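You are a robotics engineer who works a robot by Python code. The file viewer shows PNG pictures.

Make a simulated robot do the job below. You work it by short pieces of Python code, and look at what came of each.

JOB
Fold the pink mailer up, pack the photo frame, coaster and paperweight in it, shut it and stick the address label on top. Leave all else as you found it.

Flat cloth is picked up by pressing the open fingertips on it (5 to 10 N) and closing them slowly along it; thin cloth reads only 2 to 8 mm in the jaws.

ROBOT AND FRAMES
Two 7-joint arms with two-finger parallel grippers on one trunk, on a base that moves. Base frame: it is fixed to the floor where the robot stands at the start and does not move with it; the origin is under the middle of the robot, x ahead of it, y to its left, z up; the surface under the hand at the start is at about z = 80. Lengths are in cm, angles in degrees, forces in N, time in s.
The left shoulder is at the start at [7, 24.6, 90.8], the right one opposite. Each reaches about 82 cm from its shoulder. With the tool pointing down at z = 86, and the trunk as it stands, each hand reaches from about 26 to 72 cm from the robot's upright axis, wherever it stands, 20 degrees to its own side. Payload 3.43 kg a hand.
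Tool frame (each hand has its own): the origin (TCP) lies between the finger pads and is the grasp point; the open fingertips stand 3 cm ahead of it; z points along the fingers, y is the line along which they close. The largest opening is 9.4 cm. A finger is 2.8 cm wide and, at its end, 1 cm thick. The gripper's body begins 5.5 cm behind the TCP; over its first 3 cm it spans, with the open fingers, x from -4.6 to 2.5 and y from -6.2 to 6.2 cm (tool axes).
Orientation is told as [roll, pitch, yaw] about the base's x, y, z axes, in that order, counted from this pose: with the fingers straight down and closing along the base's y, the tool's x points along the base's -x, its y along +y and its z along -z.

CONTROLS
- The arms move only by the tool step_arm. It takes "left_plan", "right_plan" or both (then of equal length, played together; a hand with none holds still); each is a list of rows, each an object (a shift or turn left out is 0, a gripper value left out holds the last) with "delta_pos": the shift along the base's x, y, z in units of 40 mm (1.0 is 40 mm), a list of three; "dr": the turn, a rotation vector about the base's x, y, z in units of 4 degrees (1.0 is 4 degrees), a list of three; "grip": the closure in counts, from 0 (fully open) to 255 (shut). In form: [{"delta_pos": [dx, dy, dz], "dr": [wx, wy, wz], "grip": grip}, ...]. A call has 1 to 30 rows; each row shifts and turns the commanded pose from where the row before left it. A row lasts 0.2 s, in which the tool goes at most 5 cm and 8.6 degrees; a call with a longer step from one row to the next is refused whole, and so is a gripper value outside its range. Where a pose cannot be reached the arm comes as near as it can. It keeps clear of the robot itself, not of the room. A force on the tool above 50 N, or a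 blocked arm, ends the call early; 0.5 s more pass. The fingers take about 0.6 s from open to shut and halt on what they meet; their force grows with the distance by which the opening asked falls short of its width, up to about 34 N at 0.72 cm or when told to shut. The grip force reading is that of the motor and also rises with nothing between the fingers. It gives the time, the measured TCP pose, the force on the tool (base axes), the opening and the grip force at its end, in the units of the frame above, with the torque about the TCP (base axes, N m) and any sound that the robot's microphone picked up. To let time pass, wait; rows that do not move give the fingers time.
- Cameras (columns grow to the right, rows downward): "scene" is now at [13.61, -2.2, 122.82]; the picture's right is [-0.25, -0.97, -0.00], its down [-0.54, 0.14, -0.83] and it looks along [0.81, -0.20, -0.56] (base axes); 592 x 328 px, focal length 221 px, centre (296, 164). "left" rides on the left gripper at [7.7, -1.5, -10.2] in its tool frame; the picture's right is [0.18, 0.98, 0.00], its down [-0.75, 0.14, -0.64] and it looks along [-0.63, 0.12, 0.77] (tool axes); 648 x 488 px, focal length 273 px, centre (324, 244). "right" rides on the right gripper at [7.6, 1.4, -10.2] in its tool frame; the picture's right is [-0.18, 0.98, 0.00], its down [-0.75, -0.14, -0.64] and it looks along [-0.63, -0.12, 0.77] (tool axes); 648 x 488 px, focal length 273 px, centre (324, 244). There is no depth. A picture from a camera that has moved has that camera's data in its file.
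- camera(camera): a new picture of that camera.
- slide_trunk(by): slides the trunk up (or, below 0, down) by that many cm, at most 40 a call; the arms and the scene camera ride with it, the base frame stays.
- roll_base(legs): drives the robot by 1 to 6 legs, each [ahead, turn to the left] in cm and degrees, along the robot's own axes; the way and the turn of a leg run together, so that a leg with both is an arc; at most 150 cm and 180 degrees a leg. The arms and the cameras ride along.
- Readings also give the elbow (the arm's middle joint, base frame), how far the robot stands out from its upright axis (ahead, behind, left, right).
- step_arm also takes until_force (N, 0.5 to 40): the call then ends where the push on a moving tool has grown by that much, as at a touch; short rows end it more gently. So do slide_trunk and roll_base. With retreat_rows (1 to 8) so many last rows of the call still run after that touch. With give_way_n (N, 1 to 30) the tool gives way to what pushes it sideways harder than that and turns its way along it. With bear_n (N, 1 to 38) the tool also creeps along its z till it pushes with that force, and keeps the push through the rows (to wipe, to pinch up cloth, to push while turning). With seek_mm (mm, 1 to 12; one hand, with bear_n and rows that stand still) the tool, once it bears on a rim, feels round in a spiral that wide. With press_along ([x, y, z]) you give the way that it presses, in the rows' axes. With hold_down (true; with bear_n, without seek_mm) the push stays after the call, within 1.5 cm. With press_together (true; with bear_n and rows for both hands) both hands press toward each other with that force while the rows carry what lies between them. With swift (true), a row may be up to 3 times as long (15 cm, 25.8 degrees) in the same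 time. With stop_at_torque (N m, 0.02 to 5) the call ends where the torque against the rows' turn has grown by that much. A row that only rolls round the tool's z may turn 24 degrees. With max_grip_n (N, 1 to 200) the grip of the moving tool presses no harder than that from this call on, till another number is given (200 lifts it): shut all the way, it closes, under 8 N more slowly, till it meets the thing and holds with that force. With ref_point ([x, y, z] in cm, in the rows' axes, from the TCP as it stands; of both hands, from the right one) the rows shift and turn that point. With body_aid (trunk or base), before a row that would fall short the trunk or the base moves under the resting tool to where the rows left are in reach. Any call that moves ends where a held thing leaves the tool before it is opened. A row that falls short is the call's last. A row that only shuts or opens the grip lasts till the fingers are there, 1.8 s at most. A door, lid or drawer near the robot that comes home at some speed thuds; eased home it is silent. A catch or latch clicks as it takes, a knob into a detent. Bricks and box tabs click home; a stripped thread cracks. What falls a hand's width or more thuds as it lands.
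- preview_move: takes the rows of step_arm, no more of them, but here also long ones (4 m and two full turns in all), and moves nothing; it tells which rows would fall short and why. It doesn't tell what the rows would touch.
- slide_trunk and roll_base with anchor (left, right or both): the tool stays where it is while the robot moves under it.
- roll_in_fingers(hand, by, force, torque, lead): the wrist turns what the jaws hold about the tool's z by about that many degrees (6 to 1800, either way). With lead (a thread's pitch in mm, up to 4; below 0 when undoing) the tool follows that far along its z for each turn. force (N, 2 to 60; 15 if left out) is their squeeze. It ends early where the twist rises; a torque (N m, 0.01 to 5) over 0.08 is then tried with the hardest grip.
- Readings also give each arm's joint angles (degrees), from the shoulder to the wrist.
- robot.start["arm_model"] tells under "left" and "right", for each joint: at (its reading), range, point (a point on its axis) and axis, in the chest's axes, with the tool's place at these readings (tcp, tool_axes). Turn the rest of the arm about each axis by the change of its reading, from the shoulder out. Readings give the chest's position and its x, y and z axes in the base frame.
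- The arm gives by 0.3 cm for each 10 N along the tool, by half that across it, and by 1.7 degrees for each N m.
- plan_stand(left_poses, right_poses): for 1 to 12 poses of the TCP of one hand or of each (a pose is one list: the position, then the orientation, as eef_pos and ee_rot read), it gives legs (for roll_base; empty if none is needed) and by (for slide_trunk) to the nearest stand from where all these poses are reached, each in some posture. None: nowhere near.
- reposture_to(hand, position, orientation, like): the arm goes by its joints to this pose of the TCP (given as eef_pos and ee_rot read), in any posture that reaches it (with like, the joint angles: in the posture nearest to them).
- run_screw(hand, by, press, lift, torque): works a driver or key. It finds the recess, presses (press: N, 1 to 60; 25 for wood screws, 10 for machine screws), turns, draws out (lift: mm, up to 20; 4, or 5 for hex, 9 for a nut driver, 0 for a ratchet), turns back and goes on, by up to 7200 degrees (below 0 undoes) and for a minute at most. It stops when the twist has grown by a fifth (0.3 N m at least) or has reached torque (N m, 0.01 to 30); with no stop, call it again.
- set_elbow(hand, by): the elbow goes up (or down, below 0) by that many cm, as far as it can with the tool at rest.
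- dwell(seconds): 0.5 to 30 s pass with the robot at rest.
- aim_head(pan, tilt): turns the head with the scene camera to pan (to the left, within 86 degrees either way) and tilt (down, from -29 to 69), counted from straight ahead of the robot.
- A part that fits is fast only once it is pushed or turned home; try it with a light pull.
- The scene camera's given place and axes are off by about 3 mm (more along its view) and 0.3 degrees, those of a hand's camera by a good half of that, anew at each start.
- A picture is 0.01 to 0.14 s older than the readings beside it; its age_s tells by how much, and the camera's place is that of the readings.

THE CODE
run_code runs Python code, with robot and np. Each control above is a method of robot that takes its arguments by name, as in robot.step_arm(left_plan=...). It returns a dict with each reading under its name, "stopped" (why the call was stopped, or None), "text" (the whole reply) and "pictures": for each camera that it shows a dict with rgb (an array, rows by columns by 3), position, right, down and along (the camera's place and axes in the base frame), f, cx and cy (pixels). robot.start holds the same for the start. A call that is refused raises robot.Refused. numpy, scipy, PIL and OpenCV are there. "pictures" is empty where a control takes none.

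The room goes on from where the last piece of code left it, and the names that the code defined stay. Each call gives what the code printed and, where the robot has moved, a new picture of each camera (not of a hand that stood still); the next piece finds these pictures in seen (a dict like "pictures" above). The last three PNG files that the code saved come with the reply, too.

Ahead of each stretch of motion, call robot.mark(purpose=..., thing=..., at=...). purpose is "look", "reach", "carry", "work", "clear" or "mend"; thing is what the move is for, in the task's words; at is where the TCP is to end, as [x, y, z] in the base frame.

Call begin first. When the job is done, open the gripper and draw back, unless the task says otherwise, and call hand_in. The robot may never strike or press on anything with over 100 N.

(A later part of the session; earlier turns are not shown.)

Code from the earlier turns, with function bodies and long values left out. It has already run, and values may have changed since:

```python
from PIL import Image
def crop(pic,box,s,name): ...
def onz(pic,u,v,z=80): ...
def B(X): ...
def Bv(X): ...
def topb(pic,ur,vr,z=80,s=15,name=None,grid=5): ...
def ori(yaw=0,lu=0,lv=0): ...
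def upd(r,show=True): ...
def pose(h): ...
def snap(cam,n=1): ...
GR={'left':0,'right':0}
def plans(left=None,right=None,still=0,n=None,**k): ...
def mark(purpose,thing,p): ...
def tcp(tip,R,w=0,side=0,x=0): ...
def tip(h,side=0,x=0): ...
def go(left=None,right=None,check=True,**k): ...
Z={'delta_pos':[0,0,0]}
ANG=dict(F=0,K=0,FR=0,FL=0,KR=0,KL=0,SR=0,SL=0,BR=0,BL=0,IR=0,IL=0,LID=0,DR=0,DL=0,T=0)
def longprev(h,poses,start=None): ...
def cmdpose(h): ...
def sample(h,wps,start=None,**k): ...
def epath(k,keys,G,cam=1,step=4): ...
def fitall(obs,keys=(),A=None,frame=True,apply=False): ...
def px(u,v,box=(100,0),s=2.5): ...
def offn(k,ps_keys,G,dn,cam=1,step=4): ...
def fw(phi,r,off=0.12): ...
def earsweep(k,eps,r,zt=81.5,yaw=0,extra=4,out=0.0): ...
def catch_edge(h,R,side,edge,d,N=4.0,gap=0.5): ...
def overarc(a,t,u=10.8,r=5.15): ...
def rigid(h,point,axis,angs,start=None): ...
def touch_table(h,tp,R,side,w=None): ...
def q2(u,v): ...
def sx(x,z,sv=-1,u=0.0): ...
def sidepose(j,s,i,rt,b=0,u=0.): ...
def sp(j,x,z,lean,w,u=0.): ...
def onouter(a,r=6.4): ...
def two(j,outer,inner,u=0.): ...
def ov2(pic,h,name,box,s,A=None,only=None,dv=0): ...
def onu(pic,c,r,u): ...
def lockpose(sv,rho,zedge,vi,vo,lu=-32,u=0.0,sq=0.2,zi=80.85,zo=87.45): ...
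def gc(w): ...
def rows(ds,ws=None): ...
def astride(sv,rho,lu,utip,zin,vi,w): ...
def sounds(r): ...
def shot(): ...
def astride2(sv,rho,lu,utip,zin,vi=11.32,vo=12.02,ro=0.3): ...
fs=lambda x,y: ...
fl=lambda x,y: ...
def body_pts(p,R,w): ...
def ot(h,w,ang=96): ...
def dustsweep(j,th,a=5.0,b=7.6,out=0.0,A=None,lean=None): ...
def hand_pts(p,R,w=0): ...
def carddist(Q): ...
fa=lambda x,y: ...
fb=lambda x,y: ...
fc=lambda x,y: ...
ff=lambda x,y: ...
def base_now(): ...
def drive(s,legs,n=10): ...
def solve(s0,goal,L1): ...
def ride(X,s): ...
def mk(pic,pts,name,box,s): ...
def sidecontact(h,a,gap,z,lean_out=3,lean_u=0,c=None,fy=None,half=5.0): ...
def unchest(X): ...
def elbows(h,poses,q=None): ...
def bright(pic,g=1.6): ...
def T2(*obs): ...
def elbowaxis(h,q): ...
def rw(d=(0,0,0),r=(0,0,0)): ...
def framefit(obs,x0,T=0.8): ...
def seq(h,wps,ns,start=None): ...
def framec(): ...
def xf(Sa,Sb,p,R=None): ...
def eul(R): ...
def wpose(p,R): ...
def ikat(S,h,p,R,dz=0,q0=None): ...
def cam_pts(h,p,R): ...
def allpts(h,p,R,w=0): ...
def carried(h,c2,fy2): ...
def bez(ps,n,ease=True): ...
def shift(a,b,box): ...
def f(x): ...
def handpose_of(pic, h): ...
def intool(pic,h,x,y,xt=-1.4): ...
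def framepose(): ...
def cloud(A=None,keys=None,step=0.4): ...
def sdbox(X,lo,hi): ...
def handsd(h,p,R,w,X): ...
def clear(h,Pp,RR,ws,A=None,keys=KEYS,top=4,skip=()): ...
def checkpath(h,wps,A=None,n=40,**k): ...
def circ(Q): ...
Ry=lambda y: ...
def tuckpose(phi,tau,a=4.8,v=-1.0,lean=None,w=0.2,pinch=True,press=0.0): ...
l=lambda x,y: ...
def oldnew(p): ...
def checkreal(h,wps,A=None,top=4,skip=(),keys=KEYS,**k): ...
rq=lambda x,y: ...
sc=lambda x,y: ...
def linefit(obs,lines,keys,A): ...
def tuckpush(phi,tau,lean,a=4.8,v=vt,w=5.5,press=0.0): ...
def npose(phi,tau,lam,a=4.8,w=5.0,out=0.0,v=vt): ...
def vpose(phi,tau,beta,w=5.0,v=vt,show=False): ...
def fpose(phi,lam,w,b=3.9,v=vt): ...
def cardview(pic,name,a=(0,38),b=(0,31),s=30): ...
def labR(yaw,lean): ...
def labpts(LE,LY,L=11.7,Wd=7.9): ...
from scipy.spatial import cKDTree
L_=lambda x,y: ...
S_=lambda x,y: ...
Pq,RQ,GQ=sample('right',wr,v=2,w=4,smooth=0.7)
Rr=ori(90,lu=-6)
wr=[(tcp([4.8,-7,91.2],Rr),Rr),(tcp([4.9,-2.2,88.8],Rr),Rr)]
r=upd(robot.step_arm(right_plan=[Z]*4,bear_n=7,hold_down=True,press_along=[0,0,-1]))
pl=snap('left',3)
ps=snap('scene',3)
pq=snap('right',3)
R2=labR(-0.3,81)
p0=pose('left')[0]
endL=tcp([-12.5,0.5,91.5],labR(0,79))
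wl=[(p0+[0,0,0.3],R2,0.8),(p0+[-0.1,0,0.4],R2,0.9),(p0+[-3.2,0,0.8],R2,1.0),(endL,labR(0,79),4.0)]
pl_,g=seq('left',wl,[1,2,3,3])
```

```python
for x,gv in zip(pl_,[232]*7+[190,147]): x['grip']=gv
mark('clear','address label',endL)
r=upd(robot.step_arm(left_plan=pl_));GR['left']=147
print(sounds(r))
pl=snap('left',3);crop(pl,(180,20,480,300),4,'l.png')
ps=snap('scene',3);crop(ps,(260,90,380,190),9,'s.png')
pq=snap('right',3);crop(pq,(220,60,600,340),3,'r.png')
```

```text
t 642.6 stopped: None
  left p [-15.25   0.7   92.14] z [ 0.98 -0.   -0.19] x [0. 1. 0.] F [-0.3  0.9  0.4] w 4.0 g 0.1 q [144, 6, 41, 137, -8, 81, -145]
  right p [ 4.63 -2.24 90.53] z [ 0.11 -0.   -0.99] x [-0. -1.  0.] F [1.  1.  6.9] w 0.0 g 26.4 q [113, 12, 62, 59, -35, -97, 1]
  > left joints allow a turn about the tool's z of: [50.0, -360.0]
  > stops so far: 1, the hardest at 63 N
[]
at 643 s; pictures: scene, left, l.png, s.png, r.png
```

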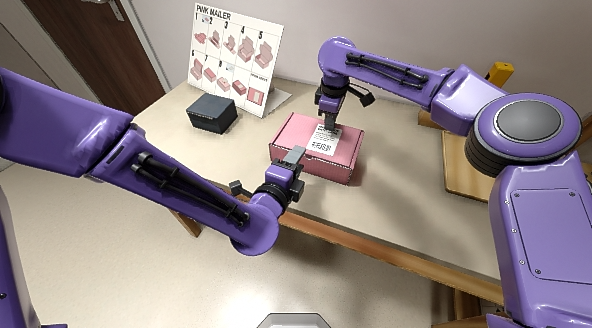

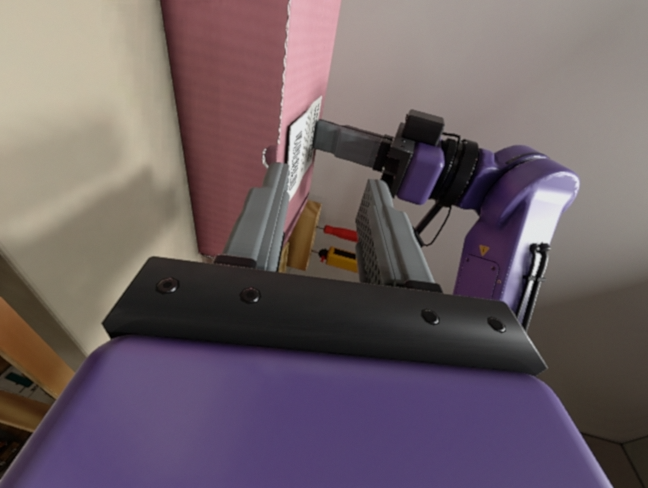

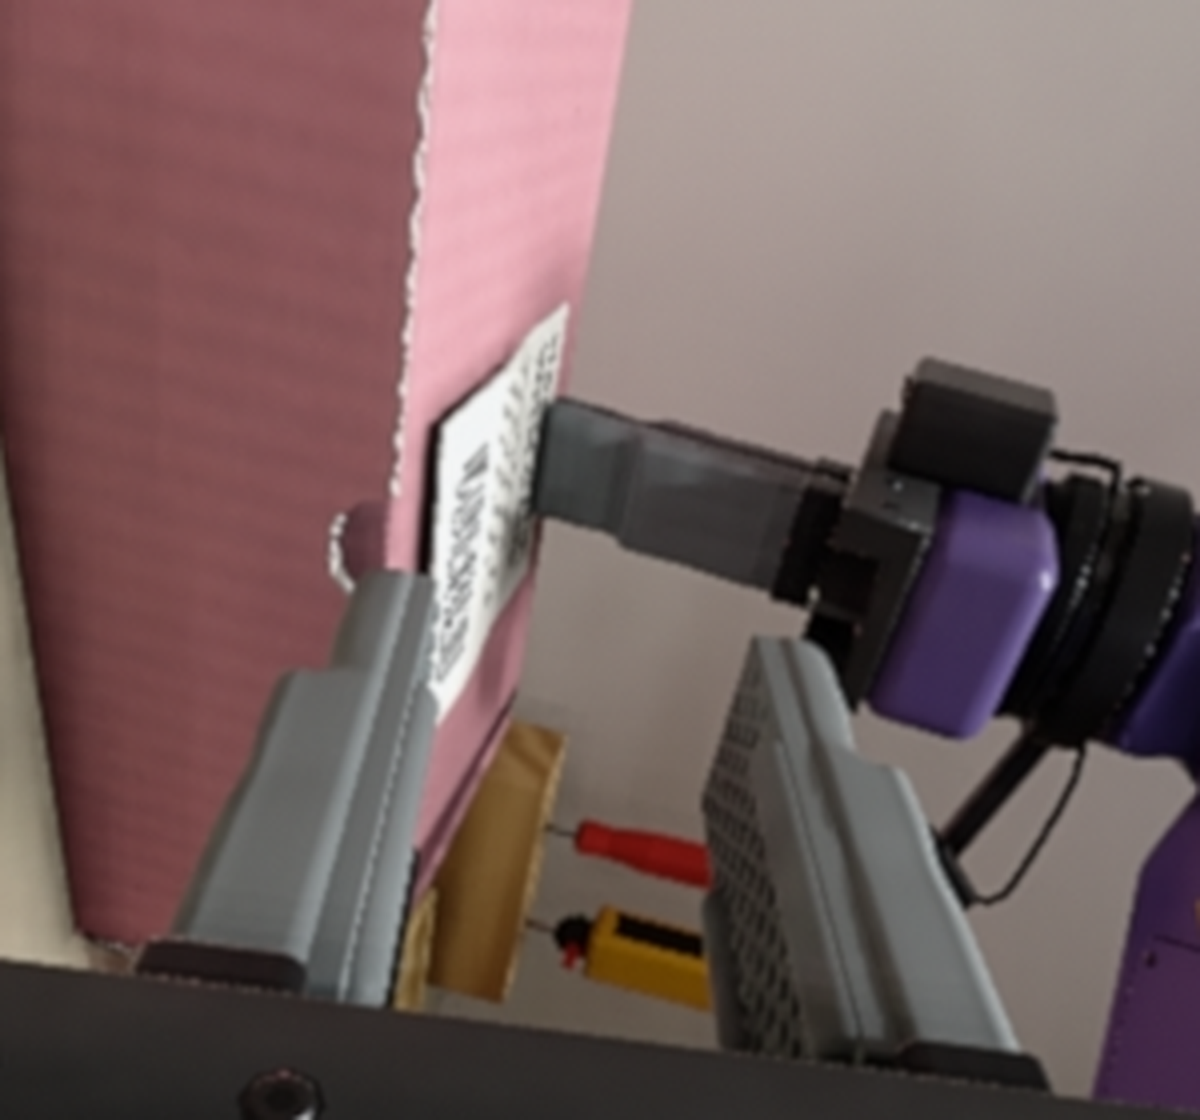

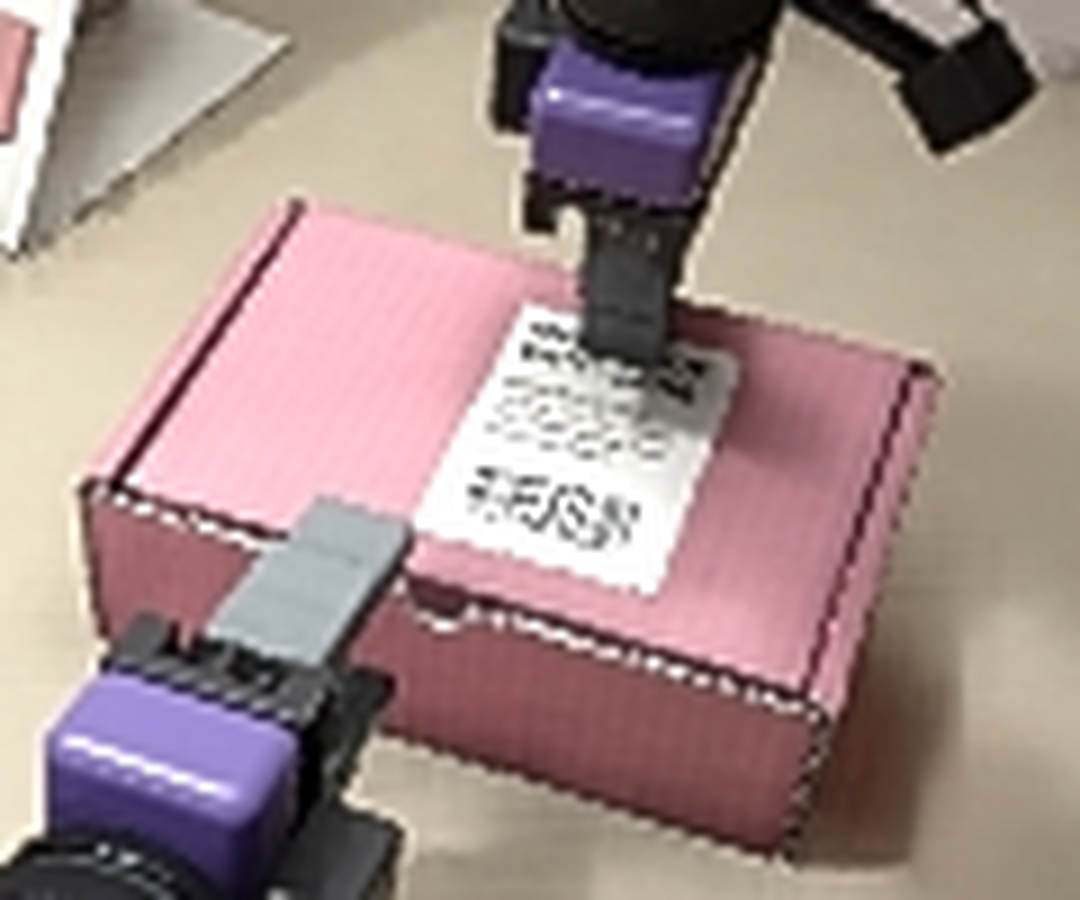

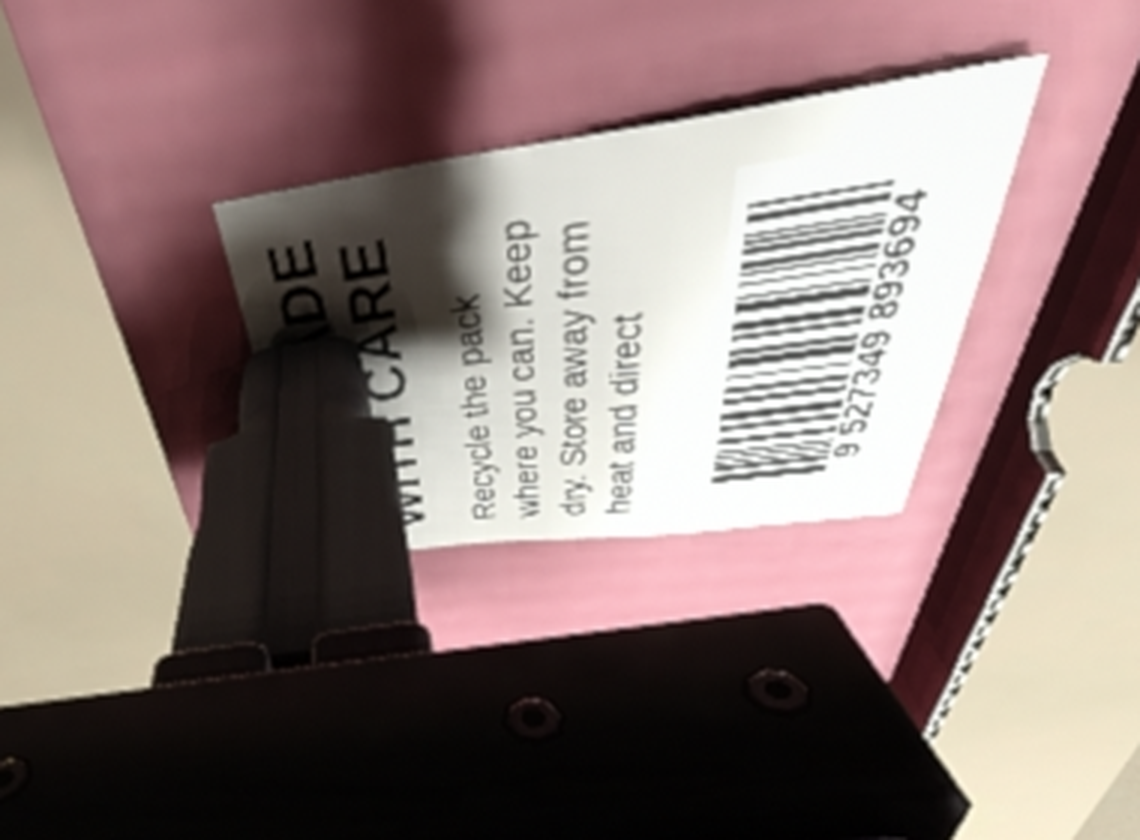

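```python
Rr=ori(90,lu=-6)
def dab(u,v=-2.2,f=9):
    p0=pose('right')[0];t=tcp([u,v,87.9],Rr)
    mark('work','address label',tcp([u,v,87.4],Rr))
    wr=[(p0+[-0.2,0,0.8],Rr),((p0+t)/2+[0,0,0.9],Rr),(t+[0.3,0,0.5],Rr),(t,Rr)]
    pr_,g=seq('right',wr,[1,1,1,1])
    for x in pr_: x.pop('grip',None)
    r=upd(robot.step_arm(right_plan=pr_),False);print('hop',r['stopped'],tip('right'),Bv(r['right_contact_force']).round(1))
    if r['stopped']: return r
    r=upd(robot.step_arm(right_plan=[Z]*6,bear_n=f,press_along=[0,0,-1]),False);print('press',r['stopped'],tip('right'),Bv(r['right_contact_force']).round(1),sounds(r))
    return r
r=dab(0.9)
pq=snap('right',2);crop(pq,(120,40,560,320),2.6,'r.png')
pl=snap('left',3);crop(pl,(250,70,370,220),7,'l.png')
```

```text
hop None [ 0.93 -2.06 87.79] [ 0.2  0.3 -0.3]
press None [ 0.91 -2.08 87.38] [ 1.7 -0.3  8.3] []
at 645 s; pictures: scene, right, r.png, l.png
```

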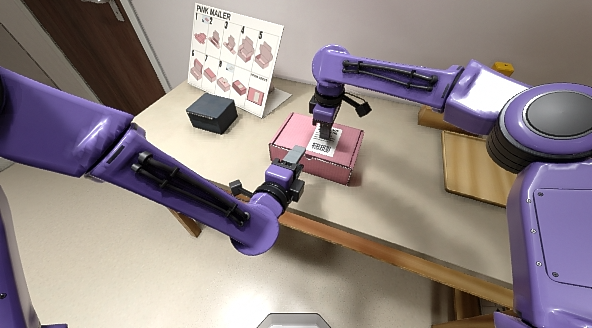

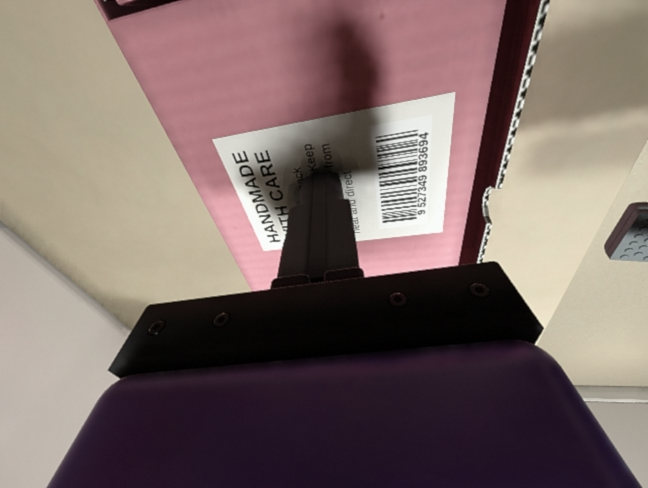

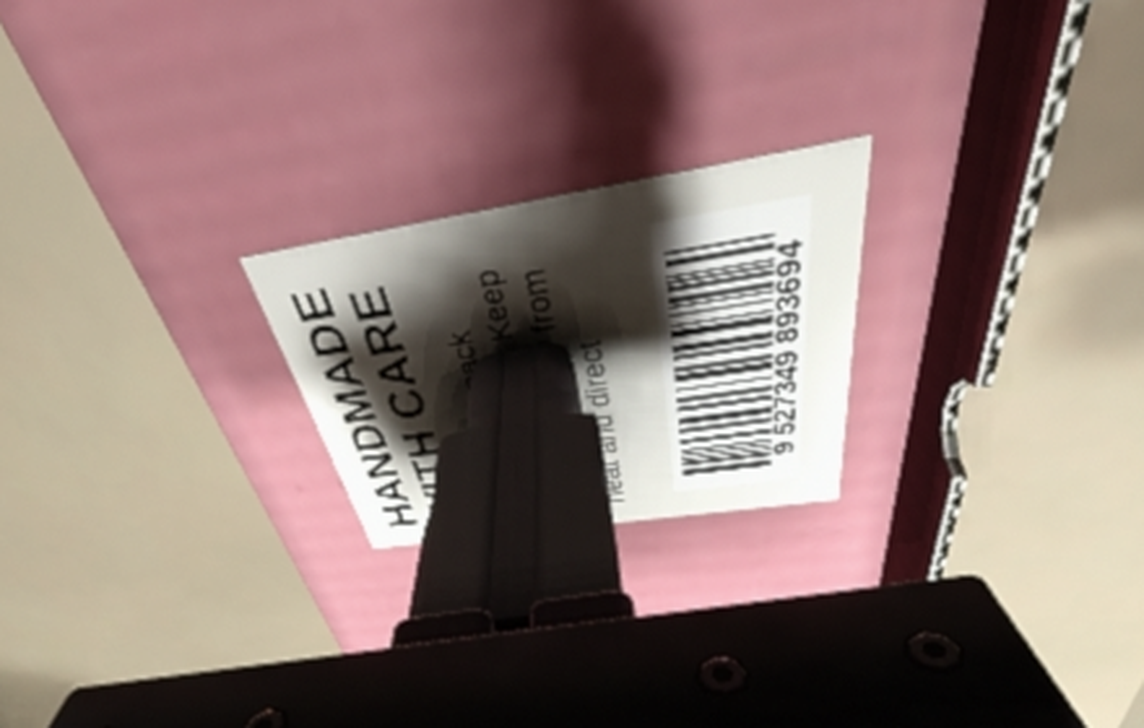

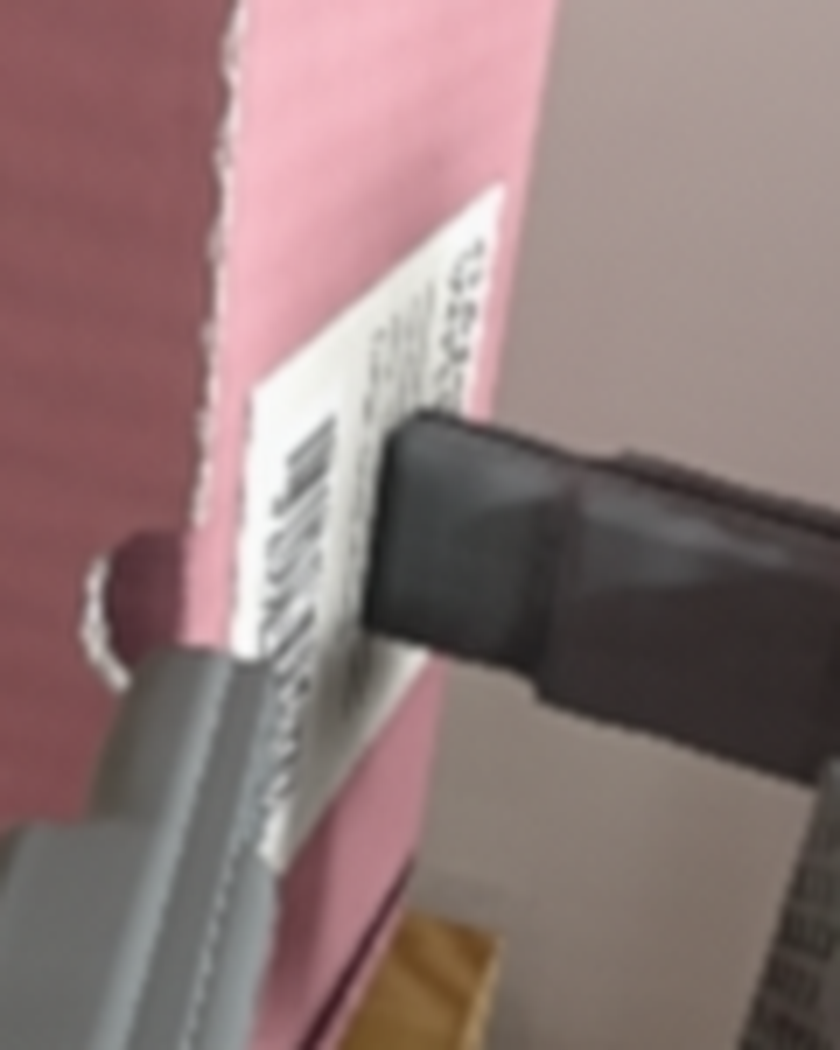

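```python
Rr=ori(90,lu=-3)
t=tcp([-3.2,-2.2,87.3],Rr)
d=cKDTree(allpts('left',*pose('left'),4)).query(allpts('right',t,Rr,0))[0].min();print(d)
longprev('right',[(t+[0,0,0.6],Rr)])
if d>1.5:
    r=dab(-3.2,f=9)
    pq=snap('right',2);crop(pq,(60,40,500,320),2.6,'r.png')
    pl=snap('left',3);crop(pl,(250,70,370,220),7,'l.png')
```

```text
2.0251481599462022
every row is in reach
hop None [-3.2  -2.18 87.69] [-0.4  1.3  0.6]
press None [-3.15 -2.13 87.24] [ 1.3 -1.3  9.5] []
at 648 s; pictures: scene, right, r.png, l.png
```

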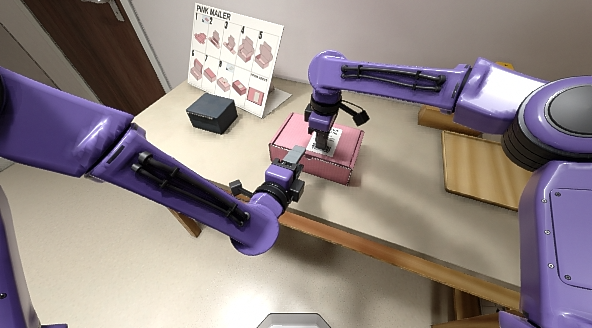

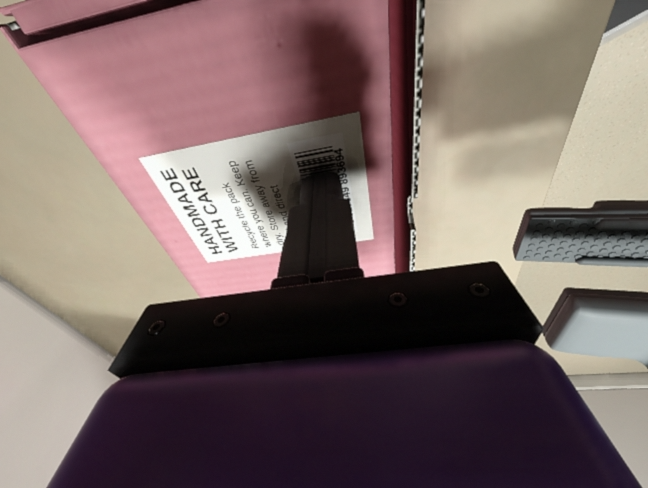

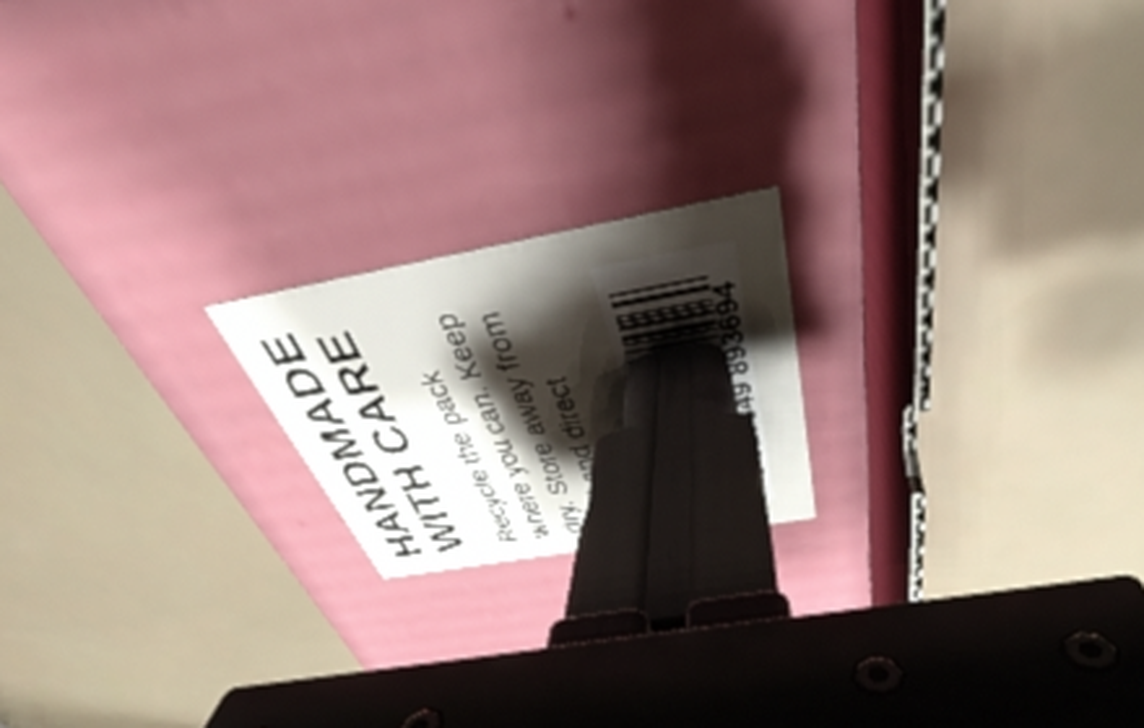

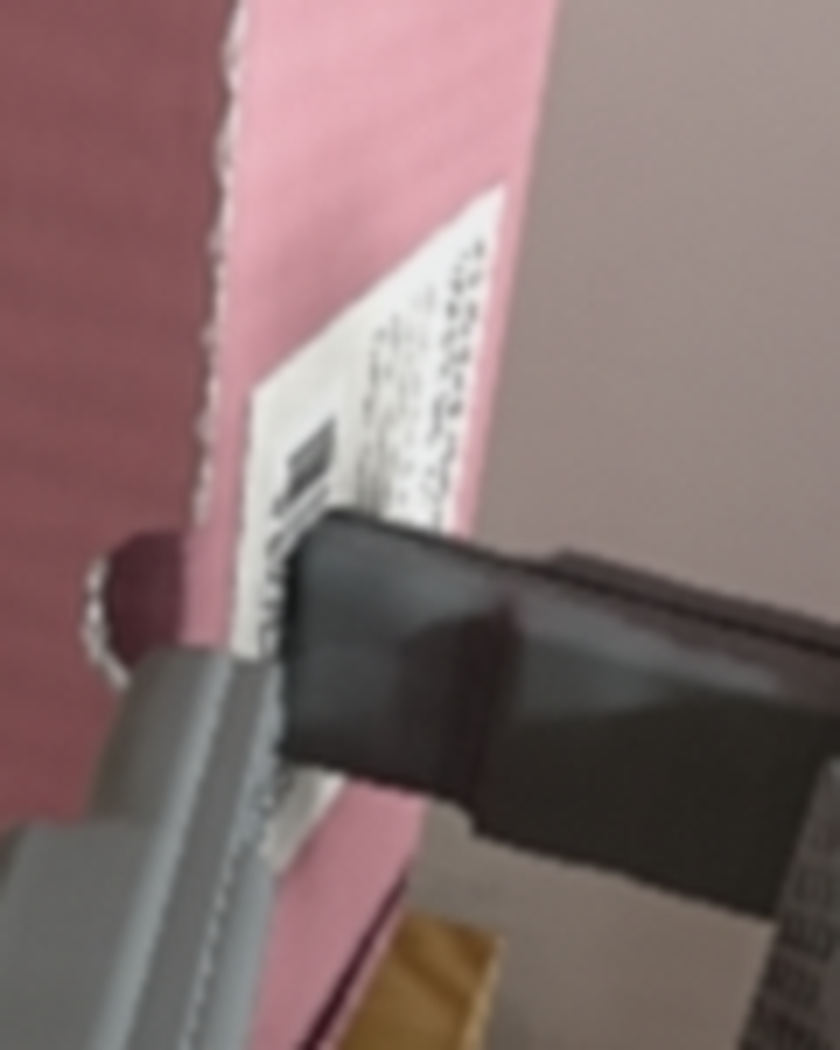

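```python
pl0=pl;ps0=snap('scene',3)
p0=pose('right')[0]
mark('work','address label',p0+[0,-1.0,0])
r=upd(robot.step_arm(right_plan=[Z,Z]+rows([(0,-0.25,0)]*4),bear_n=3,press_along=[0,0,-1]));print(tip('right'),sounds(r))
pl=snap('left',3);ps=snap('scene',3)
def pair(a,b,box,s,name):
    ims=[Image.fromarray(p['rgb']).crop(box).resize((int((box[2]-box[0])*s),int((box[3]-box[1])*s)),Image.LANCZOS) for p in (a,b)]
    o=Image.new('RGB',(ims[0].width*2,ims[0].height));o.paste(ims[0],(0,0));o.paste(ims[1],(ims[0].width,0));o.save(name)
pair(pl0,pl,(250,70,350,220),6,'l.png');pair(ps0,ps,(262,105,372,190),6,'s.png')
pq1=snap('right',2)
print('label corner before/after',B(onz(pq,60+778/2.6,40+187/2.6,87.3)))
crop(pq1,(60,40,500,320),2.6,'r.png')
```

```text
t 649.6 stopped: None
  left p [-15.35   0.66  92.16] z [ 0.98 -0.   -0.19] x [0.   1.   0.01] F [ 0.2  0.2 -0.5] w 4.0 g 0.1 q [143, 6, 41, 137, -8, 81, -145]
  right p [-3.3  -3.11 90.24] z [ 0.05 -0.   -1.  ] x [-0. -1.  0.] F [-0.6  2.6  3. ] w 0.0 g 26.7 q [122, 18, 59, 81, -32, -91, 10]
  > right joints allow a turn about the tool's z of: [200.0, -230.0]
  > stops so far: 1, the hardest at 63 N
[-3.16 -3.11 87.24] []
label corner before/after [-5.48 -6.29 87.3 ]
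at 650 s; pictures: scene, right, l.png, s.png, r.png
```

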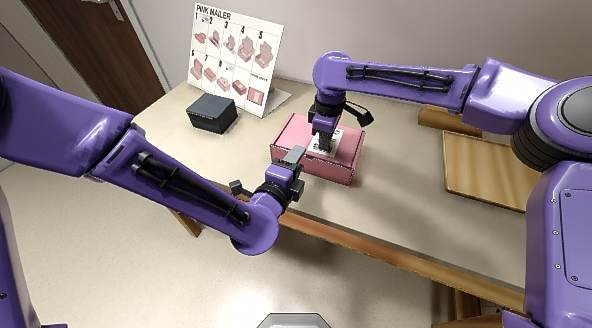

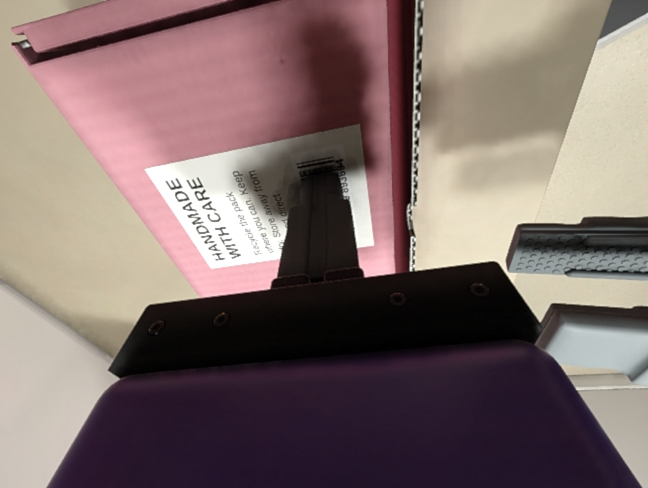

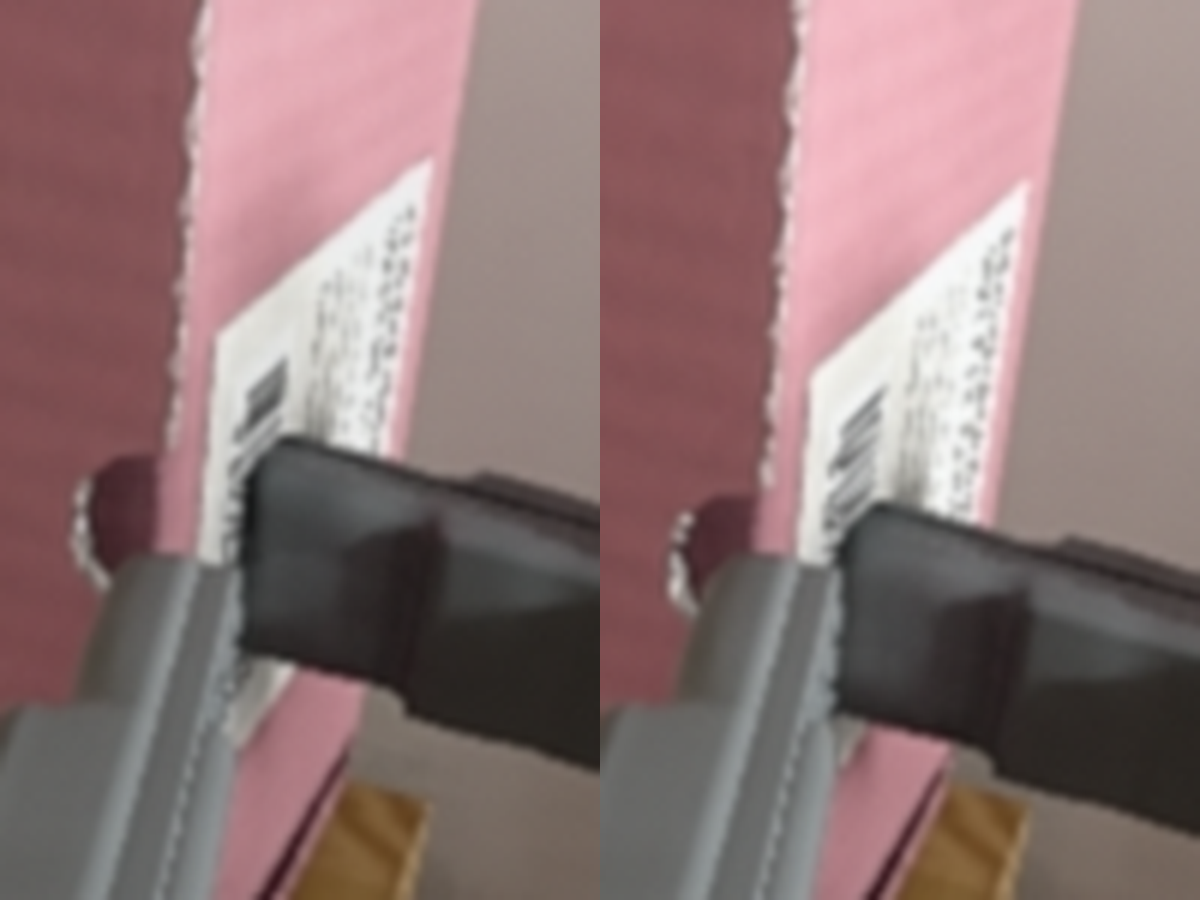

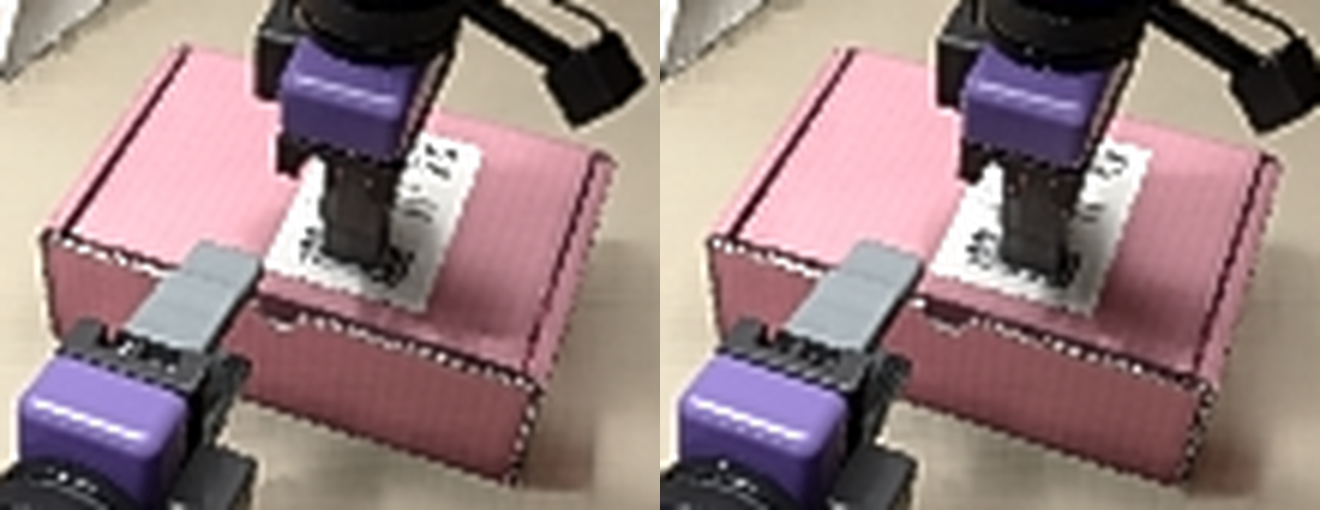

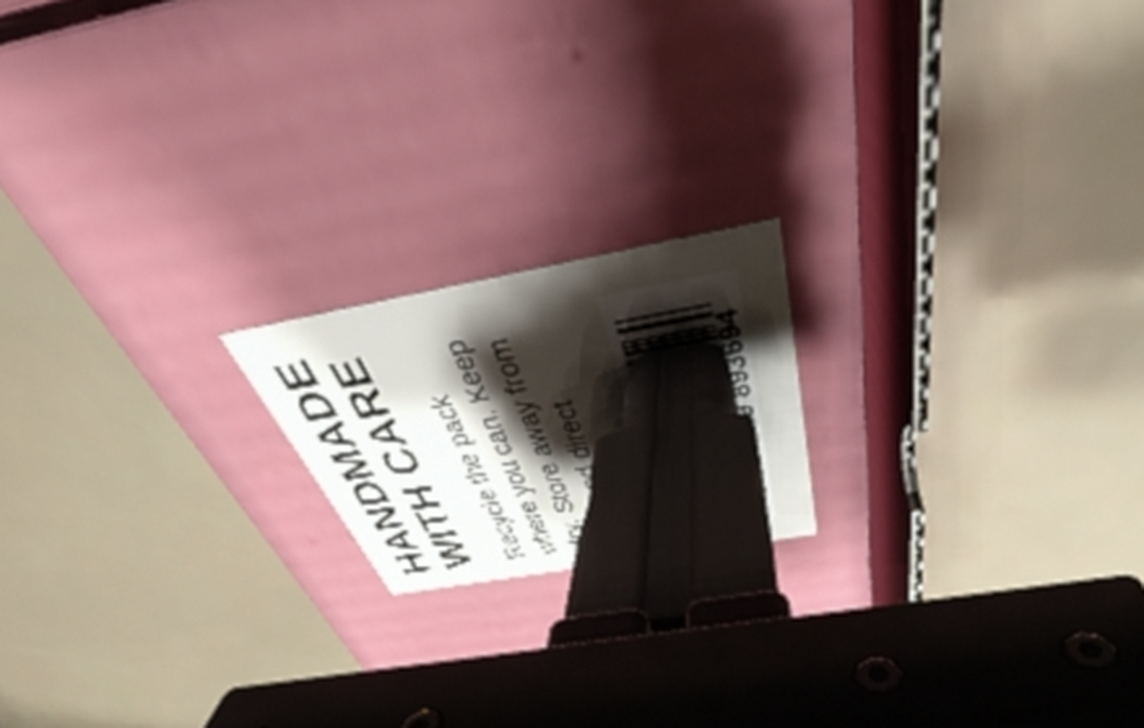

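```python
f=lambda pic,x,y:B(onz(pic,60+x/2.6,40+y/2.6,87.3))
A0={'speck':(570,13),'lab near':(778,187),'lab far':(205,306),'lab far2':(385,579),'notch':(920,408)}
A1={'speck':(577,53),'lab near':(779,218),'lab far':(220,334),'lab far2':(394,595),'notch':(919,428)}
for k in A0: print(k,(f(pq1,*A1[k])-f(pq,*A0[k])).round(2))
pR=pose('right')[0]
wr=[(pR+[0,-0.3,3.0],ori(90,lu=-3),0.0),(np.array([-7,-12,99.5]),ori(90,lu=-3),5.0),(np.array([-15,-22,103.]),ori(90,lu=0),9.4)]
wl=[(np.array([-16.5,5,94.]),labR(0,79),6.0),(np.array([-17,14,98.]),labR(0,78),8.0),(np.array([-18,22,101.]),labR(0,76),9.4)]
pln=plans(left=wl,right=wr,v=2.6,w=5,smooth=0.8);print(len(pln['left_plan']));print(robot.preview_move(**pln)['text'])
n=len(pln['left_plan'])
checkreal('right',wr,ANG,n=n,smooth=0.8);checkreal('left',wl,ANG,n=n,smooth=0.8)
Pp,RR,G=sample('left',wl,n=n,smooth=0.8);Pq,RQ,GQ=sample('right',wr,n=n,smooth=0.8)
print([float(round(cKDTree(allpts('left',Pp[i],RR[i].as_matrix(),9.4*(1-G[i]/255))).query(allpts('right',Pq[i],RQ[i].as_matrix(),3))[0].min(),1)) for i in range(len(Pp))])
print(Pq.round(1),[x['grip'] for x in pln['right_plan']],[x['grip'] for x in pln['left_plan']])
```

```text
speck [-0.12 -0.4   0.  ]
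lab near [-0.15 -0.35  0.  ]
lab far [-0.02 -0.3   0.  ]
lab far2 [-0.03 -0.21  0.  ]
notch [-0.2 -0.3  0. ]
11
left hand would fall short: row 11 (row 11: joint 1, 7 at its end (1 is at the shoulder); short by 1.2 cm and 0.0 degrees; another posture of the arm reaches the last pose; with body_aid the robot looks for a place from which the rows are in reach)
11 rows right [(('f+', 'LID'), (-0.25, 0)), (('f-', 'LID'), (-0.22, 0)), (('f+', 'T'), (2.62, 0)), (('f+', 'F'), (3.24, 0))]
11 rows left [(('f-', 'F'), (5.24, 0)), (('f-', 'LID'), (6.09, 0)), (('f-', 'T'), (6.09, 0)), (('f+', 'F'), (7.4, 0))]
[2.1, 2.7, 4.5, 7.7, 11.4, 13.8, 16.7, 19.9, 23.4, 27.0, 30.8, 34.6]
[[ -3.3  -3.1  90.1]
 [ -3.5  -3.9  92.3]
 [ -4.   -5.   94.2]
 [ -4.8  -6.8  95.7]
 [ -5.6  -8.7  97.1]
 [ -6.5 -10.6  98.4]
 [ -7.6 -12.5  99.5]
 [ -8.9 -14.4 100.4]
 [-10.5 -16.3 101. ]
 [-12.  -18.2 101.7]
 [-13.5 -20.1 102.3]
 [-15.  -22.  103. ]] [255, 232, 202, 171, 141, 113, 91, 68, 45, 23, 0] [123, 99, 84, 72, 61, 49, 38, 28, 19, 10, 0]
at 650 s; pictures: scene
```

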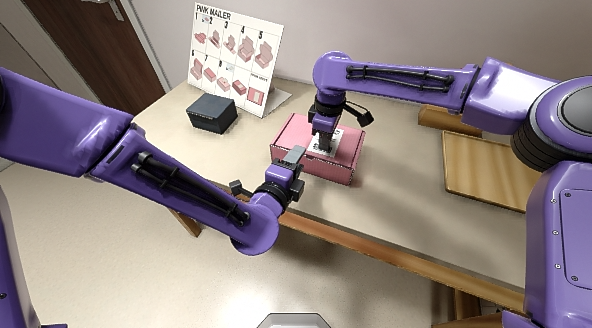

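```python
wl=[(np.array([-16.5,5,93.5]),labR(0,79),6.0),(np.array([-17,13,95.5]),labR(0,79),8.0),(np.array([-17.5,20,96.5]),labR(0,80),9.4)]
pln=plans(left=wl,right=wr,v=2.6,w=5,smooth=0.8);t=robot.preview_move(**pln)['text'];print(t)
if 'every row is in reach' in t and 'short' not in t:
    mark('clear','pink mailer',wr[-1][0])
    r=go(left=wl,right=wr,v=2.6,w=5,smooth=0.8);print(sounds(r))
    ps=snap('scene',4);crop(ps,(0,0,592,328),2.2,'s.png');crop(ps,(255,95,380,195),9,'b.png')
    topb(ps,(-12,12),(-15,15),z=87.3,s=30,name='t.png')
```

```text
every row is in reach
t 653.2 stopped: None
  left p [-17.57  19.8   96.69] z [ 0.99  0.   -0.17] x [-0.  1. -0.] F [0.5 0.3 0.4] w 9.37 g 0.1 q [164, 43, 7, 140, -32, 48, -136]
  right p [-15.03 -22.08 102.87] z [ 0. -0. -1.] x [-0. -1.  0.] F [-0.4  0.3 -0.2] w 9.39 g 0.1 q [155, 54, 55, 119, -13, -114, 24]
  > left joints allow a turn about the tool's z of: [90.0, -360.0]
  > right joints allow a turn about the tool's z of: [160.0, -240.0]
  > stops so far: 1, the hardest at 63 N
[]
at 653 s; pictures: scene, right, left, s.png, b.png, t.png
```

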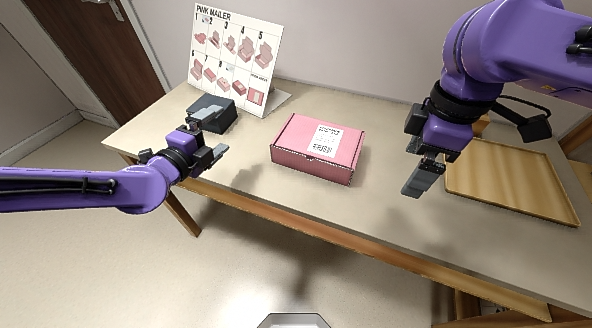

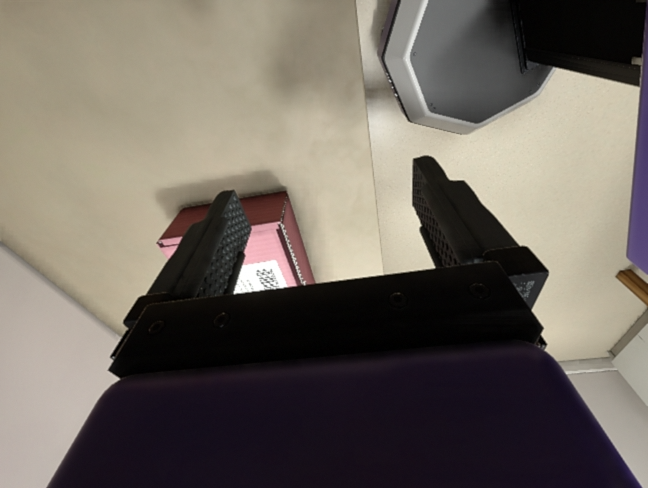

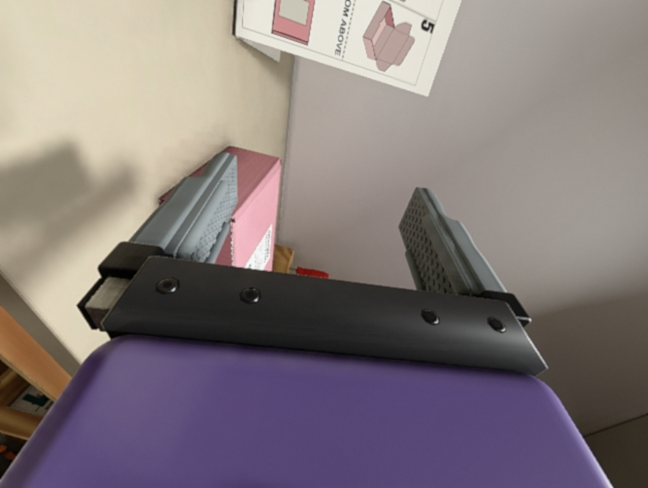

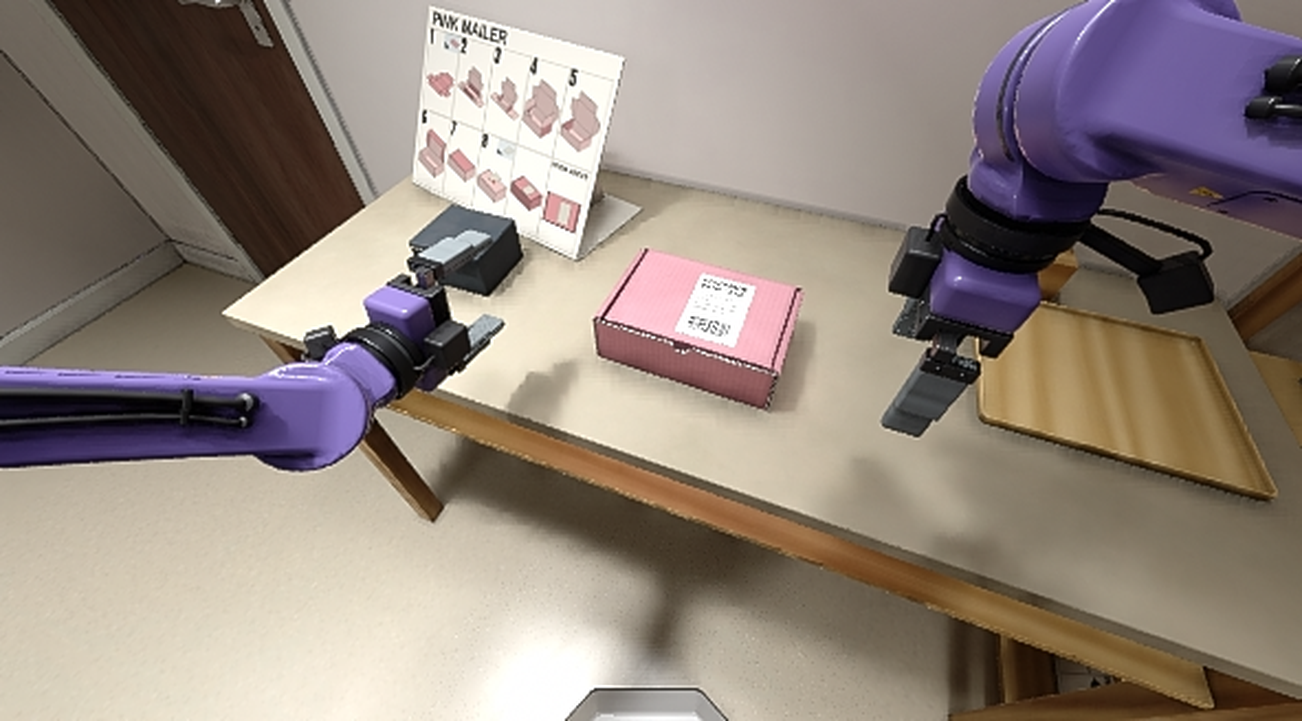

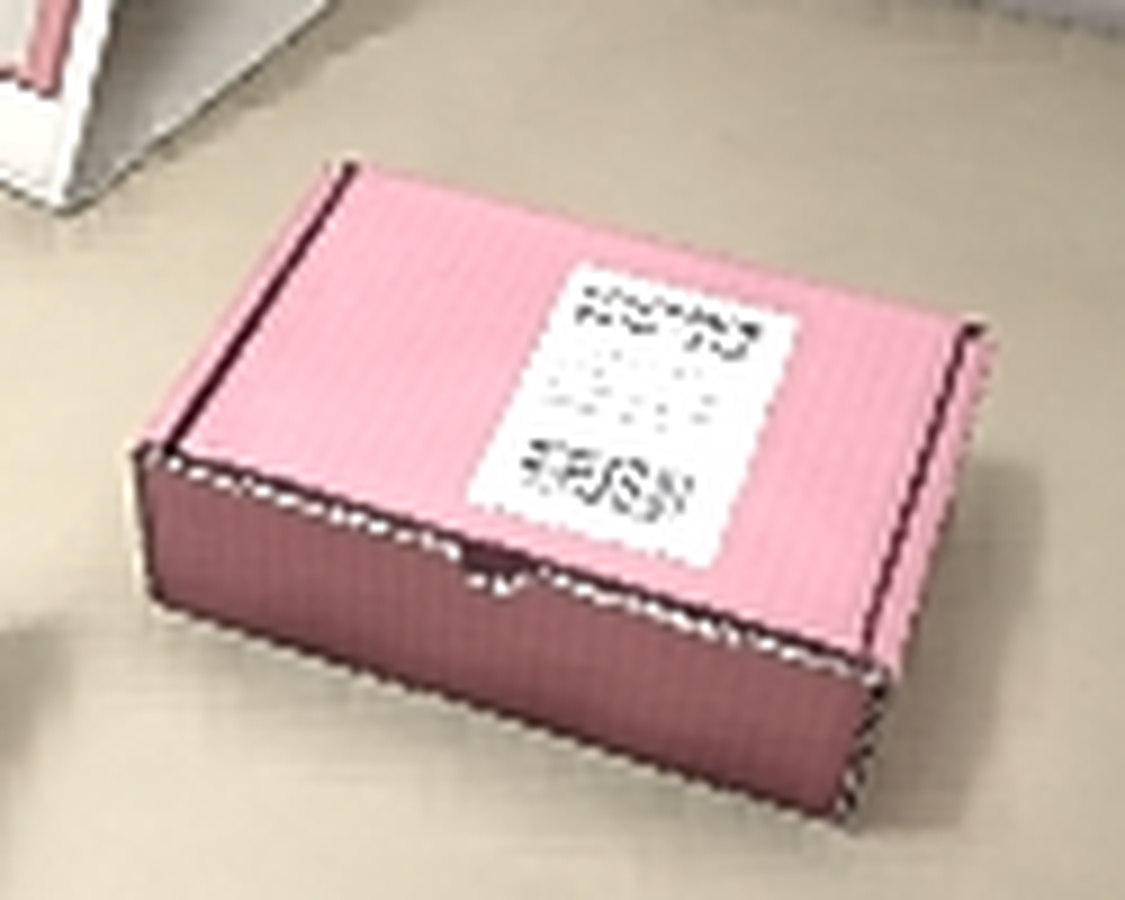

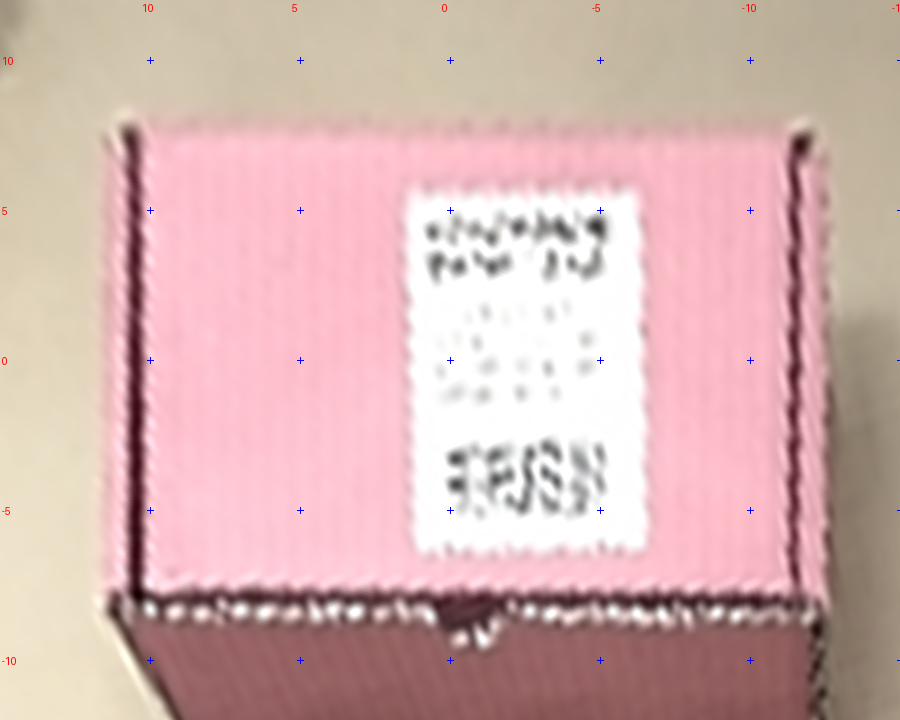

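```python
pl=snap('left',3);crop(pl,(150,130,330,290),6,'l.png')
pq=snap('right',3);crop(pq,(140,170,340,300),5.5,'r.png')
crop(robot.start['pictures']['scene'],(0,0,592,328),2,'start.png')
```

```text
at 653 s; pictures: l.png, r.png, start.png
```

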